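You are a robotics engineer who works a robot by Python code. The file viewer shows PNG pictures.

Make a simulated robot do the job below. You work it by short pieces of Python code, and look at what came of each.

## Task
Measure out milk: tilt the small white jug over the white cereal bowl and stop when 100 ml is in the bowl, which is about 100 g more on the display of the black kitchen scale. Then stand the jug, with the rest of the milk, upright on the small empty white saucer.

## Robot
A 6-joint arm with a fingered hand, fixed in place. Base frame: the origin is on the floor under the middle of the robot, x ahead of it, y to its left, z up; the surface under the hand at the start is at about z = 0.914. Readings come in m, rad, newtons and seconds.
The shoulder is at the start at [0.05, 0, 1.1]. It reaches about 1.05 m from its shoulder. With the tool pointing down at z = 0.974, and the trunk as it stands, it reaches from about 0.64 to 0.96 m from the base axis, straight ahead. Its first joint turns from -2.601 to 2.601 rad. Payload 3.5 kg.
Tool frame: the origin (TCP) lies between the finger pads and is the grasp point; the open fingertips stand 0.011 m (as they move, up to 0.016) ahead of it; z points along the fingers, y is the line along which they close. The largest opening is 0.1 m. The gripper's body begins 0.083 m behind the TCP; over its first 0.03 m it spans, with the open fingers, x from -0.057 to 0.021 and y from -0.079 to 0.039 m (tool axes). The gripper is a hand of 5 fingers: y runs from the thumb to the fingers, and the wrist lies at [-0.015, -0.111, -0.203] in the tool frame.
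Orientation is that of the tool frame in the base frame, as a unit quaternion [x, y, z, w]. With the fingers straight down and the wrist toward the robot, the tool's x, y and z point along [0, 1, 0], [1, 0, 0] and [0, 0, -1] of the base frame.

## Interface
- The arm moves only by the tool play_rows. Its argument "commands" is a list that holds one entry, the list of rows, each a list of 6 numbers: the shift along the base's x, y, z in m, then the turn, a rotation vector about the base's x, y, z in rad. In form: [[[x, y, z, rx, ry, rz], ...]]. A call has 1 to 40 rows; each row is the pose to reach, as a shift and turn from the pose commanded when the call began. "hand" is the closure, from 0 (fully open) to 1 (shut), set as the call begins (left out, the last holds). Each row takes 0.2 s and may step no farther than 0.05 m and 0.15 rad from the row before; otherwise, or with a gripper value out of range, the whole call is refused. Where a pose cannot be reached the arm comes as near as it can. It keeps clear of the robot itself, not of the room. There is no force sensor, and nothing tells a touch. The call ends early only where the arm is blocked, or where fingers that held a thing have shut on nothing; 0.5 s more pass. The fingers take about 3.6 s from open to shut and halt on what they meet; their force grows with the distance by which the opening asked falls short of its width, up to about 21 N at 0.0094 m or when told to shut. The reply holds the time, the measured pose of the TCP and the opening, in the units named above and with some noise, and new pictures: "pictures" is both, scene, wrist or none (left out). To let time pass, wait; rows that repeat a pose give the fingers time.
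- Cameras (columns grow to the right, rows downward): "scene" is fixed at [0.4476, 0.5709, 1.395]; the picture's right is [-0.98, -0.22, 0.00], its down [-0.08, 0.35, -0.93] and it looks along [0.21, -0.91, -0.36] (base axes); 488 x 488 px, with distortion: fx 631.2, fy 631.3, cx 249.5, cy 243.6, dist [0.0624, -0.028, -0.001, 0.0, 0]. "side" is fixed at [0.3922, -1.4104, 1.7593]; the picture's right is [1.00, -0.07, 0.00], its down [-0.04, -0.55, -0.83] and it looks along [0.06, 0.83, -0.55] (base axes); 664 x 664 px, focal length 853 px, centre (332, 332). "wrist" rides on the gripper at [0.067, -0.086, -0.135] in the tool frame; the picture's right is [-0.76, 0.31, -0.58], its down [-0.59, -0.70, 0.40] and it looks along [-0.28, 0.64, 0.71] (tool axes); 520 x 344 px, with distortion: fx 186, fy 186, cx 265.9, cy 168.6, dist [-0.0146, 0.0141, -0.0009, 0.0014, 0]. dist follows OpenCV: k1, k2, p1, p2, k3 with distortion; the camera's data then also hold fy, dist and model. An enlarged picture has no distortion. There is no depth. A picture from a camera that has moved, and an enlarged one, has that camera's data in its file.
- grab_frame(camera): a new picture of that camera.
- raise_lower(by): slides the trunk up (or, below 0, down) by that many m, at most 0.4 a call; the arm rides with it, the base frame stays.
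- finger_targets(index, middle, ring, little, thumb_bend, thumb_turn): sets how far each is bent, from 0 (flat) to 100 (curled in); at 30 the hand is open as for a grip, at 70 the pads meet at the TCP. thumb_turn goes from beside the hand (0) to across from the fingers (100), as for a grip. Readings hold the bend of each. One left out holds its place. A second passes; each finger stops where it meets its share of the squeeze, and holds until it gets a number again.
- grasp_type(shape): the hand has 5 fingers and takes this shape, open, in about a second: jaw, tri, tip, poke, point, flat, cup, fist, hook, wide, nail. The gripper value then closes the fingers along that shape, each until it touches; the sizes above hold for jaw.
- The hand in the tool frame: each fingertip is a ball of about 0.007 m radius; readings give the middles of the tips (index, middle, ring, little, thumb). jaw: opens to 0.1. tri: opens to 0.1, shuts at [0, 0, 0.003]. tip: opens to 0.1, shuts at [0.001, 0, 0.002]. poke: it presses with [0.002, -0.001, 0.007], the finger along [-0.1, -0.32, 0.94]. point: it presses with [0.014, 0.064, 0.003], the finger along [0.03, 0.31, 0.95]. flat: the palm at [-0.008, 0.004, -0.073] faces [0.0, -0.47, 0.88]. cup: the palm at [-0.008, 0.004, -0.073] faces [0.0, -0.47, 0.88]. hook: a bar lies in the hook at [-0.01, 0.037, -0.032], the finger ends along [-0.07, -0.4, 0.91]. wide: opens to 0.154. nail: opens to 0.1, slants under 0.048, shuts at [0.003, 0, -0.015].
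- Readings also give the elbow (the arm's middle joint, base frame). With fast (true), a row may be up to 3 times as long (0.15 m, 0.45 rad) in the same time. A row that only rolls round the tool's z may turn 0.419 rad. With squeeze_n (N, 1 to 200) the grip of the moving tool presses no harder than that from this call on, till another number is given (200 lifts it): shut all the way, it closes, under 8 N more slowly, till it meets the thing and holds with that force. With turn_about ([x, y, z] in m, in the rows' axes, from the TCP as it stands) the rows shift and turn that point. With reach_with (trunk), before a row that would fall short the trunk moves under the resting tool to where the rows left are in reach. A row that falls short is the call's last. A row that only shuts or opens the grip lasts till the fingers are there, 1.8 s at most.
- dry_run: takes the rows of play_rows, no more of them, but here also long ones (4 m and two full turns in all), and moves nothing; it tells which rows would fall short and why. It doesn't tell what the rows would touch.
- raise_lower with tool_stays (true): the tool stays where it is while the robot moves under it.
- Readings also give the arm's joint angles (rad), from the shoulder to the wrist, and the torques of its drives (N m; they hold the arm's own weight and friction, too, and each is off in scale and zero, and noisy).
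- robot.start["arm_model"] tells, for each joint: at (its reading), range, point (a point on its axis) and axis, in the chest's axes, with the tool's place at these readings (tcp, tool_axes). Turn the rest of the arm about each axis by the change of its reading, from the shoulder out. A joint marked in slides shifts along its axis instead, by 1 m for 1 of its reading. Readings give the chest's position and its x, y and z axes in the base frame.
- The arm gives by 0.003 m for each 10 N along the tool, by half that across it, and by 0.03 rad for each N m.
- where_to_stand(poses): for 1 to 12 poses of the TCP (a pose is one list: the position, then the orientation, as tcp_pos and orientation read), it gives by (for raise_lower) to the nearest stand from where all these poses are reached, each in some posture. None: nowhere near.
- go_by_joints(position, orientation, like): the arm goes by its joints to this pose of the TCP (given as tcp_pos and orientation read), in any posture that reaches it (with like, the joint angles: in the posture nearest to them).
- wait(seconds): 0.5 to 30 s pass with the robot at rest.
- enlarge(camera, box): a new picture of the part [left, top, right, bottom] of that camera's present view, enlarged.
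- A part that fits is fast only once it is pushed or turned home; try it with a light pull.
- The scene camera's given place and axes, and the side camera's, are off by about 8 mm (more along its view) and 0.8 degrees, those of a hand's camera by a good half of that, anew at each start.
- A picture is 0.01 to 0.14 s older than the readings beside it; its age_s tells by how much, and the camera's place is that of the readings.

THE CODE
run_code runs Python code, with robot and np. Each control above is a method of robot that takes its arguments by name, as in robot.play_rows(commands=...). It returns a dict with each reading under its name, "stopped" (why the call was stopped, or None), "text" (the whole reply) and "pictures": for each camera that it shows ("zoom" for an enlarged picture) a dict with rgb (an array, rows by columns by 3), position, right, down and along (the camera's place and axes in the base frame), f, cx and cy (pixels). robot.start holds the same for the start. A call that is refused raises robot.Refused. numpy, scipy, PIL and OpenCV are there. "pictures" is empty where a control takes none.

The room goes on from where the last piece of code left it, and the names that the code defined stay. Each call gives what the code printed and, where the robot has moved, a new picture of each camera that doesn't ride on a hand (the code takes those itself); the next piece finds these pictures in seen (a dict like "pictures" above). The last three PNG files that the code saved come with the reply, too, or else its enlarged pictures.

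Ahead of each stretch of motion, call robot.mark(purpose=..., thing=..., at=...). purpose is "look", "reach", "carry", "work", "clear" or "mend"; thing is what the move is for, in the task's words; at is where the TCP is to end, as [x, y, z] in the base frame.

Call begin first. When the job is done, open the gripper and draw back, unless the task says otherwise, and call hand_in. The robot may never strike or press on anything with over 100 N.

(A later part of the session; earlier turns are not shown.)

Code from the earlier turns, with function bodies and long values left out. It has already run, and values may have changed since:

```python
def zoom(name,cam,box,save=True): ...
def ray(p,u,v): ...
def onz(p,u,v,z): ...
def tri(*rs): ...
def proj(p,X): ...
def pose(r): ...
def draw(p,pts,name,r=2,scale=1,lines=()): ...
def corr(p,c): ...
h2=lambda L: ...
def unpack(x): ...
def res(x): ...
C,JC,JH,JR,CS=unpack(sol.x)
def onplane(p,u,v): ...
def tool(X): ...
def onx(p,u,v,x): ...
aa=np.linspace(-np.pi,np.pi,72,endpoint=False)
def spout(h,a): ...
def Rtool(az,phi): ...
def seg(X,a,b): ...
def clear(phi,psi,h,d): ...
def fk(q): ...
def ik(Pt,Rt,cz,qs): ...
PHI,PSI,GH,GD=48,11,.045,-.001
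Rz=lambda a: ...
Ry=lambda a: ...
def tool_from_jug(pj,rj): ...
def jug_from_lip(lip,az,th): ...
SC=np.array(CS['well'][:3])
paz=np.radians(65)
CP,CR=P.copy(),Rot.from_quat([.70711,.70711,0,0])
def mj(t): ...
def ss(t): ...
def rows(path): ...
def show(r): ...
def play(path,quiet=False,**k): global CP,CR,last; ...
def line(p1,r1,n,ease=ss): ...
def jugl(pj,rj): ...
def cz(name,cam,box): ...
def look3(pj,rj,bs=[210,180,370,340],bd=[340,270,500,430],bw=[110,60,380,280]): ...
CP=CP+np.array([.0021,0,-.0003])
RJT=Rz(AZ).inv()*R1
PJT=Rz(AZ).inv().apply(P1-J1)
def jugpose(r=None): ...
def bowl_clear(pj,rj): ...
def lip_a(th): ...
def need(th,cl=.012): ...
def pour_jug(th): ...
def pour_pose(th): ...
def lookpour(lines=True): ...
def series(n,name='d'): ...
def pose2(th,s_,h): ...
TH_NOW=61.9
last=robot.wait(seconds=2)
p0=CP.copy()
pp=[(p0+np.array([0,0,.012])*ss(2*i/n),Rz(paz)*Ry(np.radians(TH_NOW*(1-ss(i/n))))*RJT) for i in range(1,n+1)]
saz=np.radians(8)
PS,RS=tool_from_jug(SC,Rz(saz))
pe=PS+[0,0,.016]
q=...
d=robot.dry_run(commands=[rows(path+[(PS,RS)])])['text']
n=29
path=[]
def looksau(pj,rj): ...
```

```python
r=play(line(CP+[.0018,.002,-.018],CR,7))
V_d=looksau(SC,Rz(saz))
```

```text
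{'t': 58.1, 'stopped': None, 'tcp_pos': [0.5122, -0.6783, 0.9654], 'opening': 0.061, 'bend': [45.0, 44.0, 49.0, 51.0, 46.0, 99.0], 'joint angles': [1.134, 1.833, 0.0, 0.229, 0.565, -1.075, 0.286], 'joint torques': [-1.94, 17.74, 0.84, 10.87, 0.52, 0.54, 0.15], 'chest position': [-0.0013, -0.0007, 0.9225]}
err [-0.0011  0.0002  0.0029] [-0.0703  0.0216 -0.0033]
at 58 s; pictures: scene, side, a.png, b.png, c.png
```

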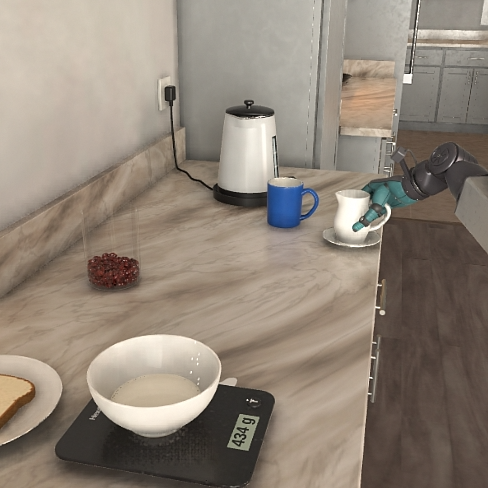

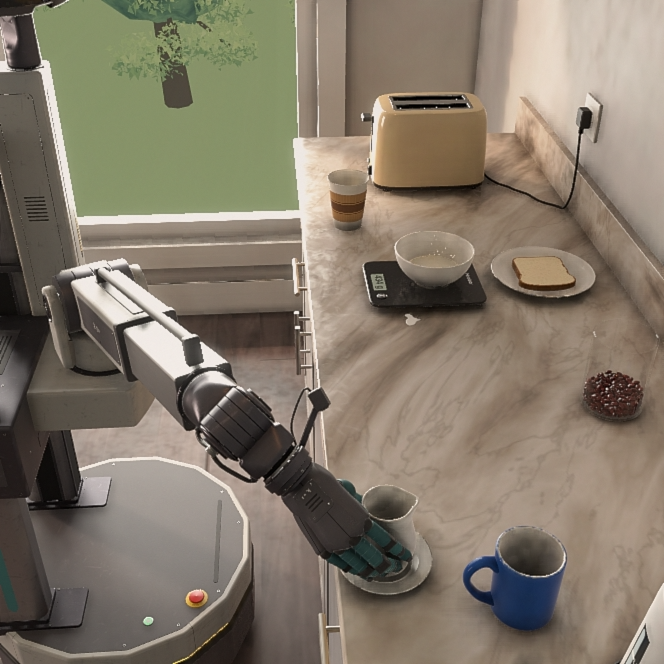

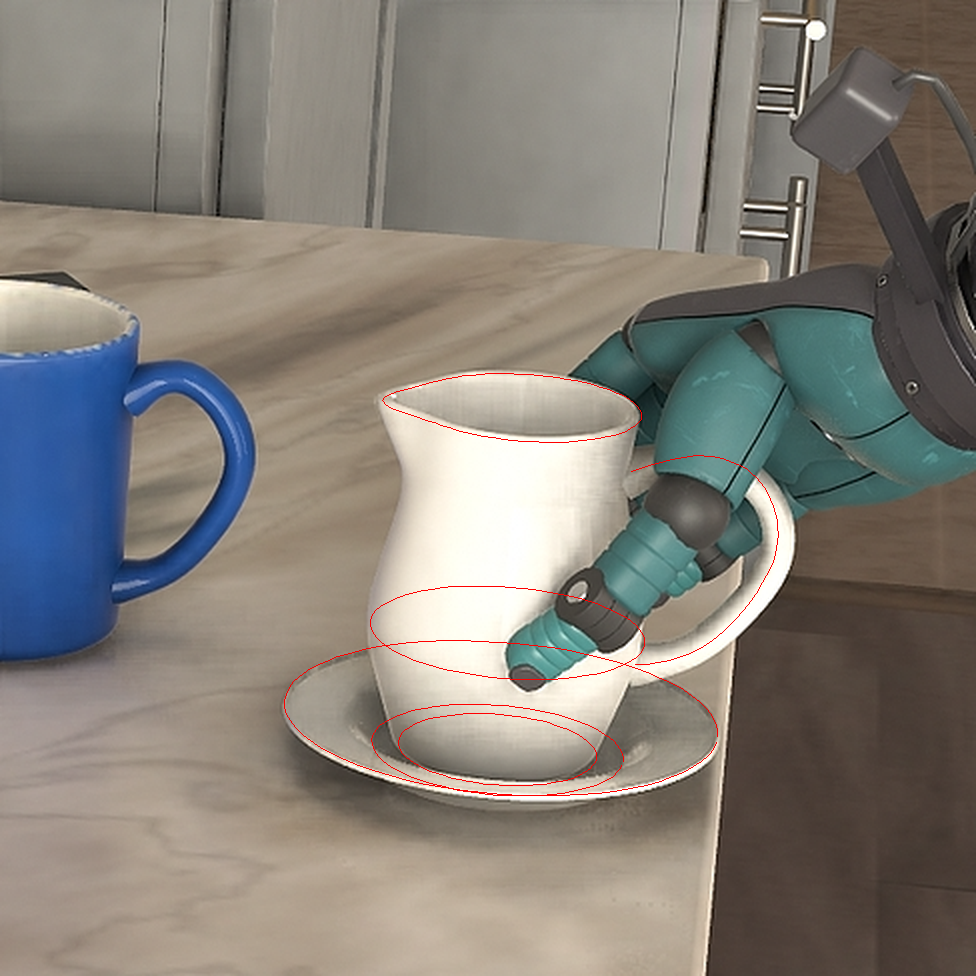

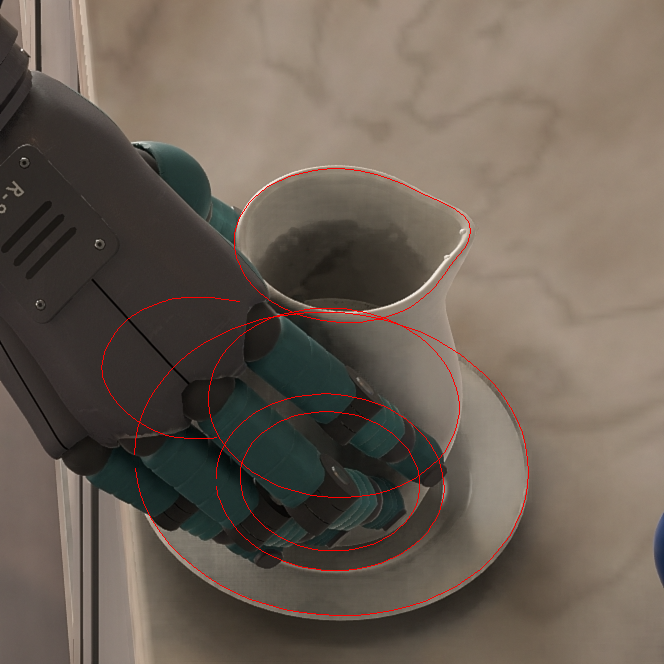

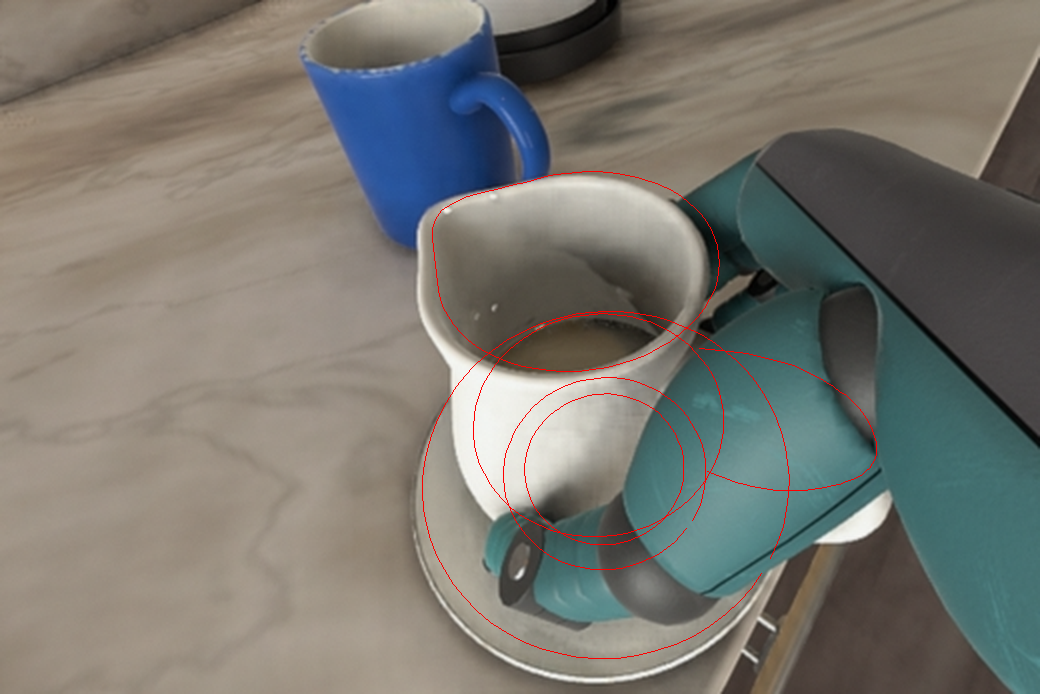

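```python
ga=saz+np.radians(PSI);g2=np.array([np.cos(ga),np.sin(ga),0]);pe=CP-.085*g2+[0,0,.15]
d=robot.dry_run(commands=[rows(line(pe,CR,11))])['text'];print(d);assert d.startswith('every row')
robot.mark(purpose='clear',thing='small white jug',at=[float(v) for v in pe])
r=play([(CP,CR)],hand=0)
assert r['opening']>.094
r=play(line(pe,CR,11))
a=cz('n_scene','scene',[285,140,415,270]);draw(a,[],'a')
b=cz('n_side','side',[305,445,465,605]);draw(b,[],'b')
c=cz('n_side','side',[355,205,495,345]);draw(c,[],'c')
```

```text
every row is in reach
fingertips at the last pose, as now bent (base frame): [[0.452, -0.74, 1.113], [0.44, -0.745, 1.101], [0.424, -0.744, 1.093], [0.406, -0.751, 1.094], [0.422, -0.666, 1.11]]
{'t': 59.7, 'stopped': None, 'tcp_pos': [0.5125, -0.6776, 0.9623], 'opening': 0.0999, 'bend': [30.0, 30.0, 31.0, 30.0, 28.0, 98.0], 'joint angles': [1.134, 1.831, 0.0, 0.227, 0.565, -1.073, 0.284], 'joint torques': [-1.59, 16.77, 0.59, 11.48, 0.45, 0.56, 0.08], 'chest position': [-0.0014, -0.0006, 0.9225]}
err [-0.0008  0.0009 -0.0002] [-0.0703  0.0216 -0.0033]
{'t': 62.2, 'stopped': None, 'tcp_pos': [0.433, -0.7045, 1.111], 'opening': 0.0999, 'bend': [30.0, 30.0, 29.0, 30.0, 28.0, 98.0], 'joint angles': [1.258, 2.023, 0.0, 0.276, 0.604, -1.297, 0.297], 'joint torques': [-1.7, 15.68, 0.42, 17.43, 0.65, 0.71, -0.04], 'chest position': [-0.0016, -0.0006, 0.9225]}
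err [ 0.0001  0.0017 -0.0015] [0.0351 0.0392 0.0373]
at 62 s; pictures: scene, side, a.png, b.png, c.png
```

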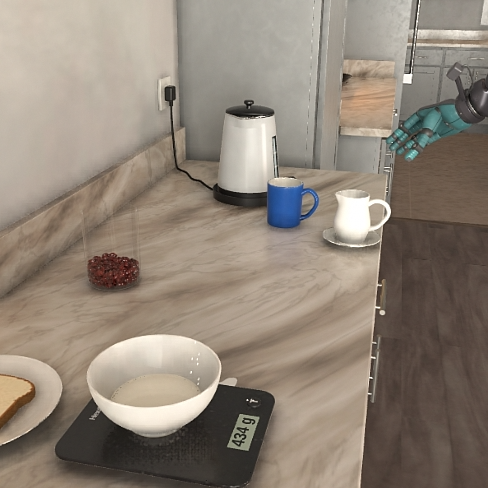

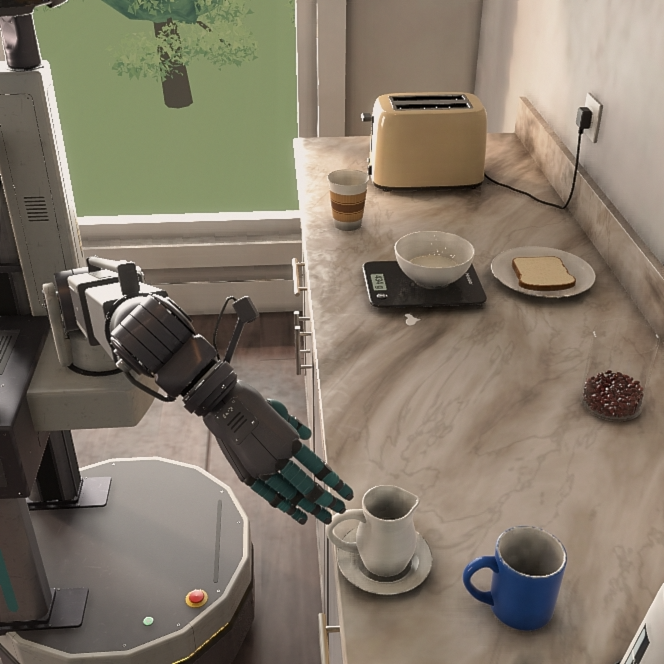

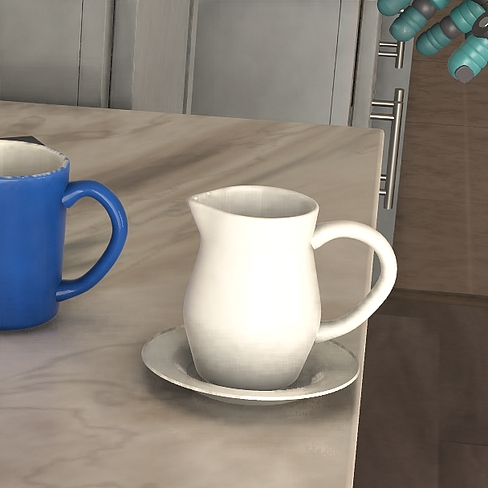

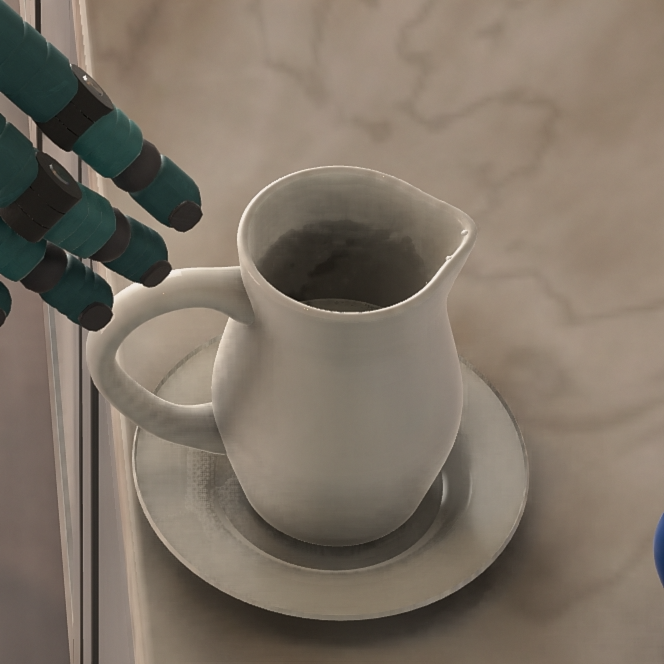

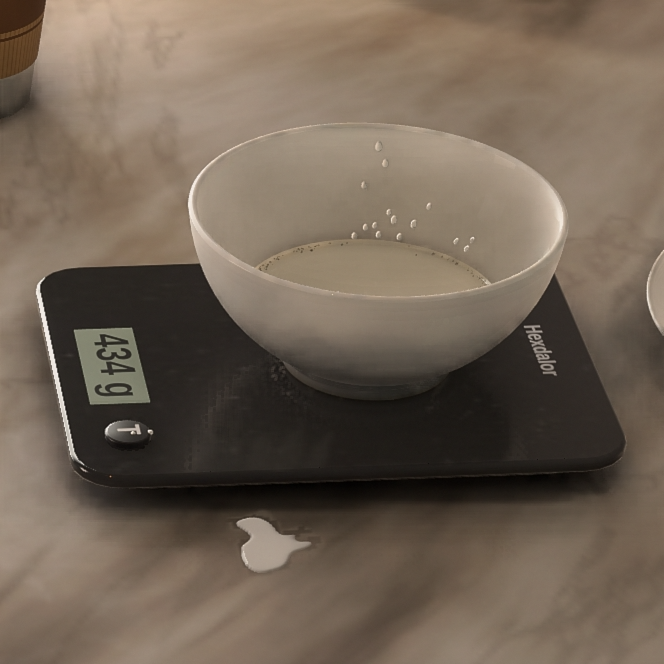

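Request:
hand_in()

```text
Handed in.
```

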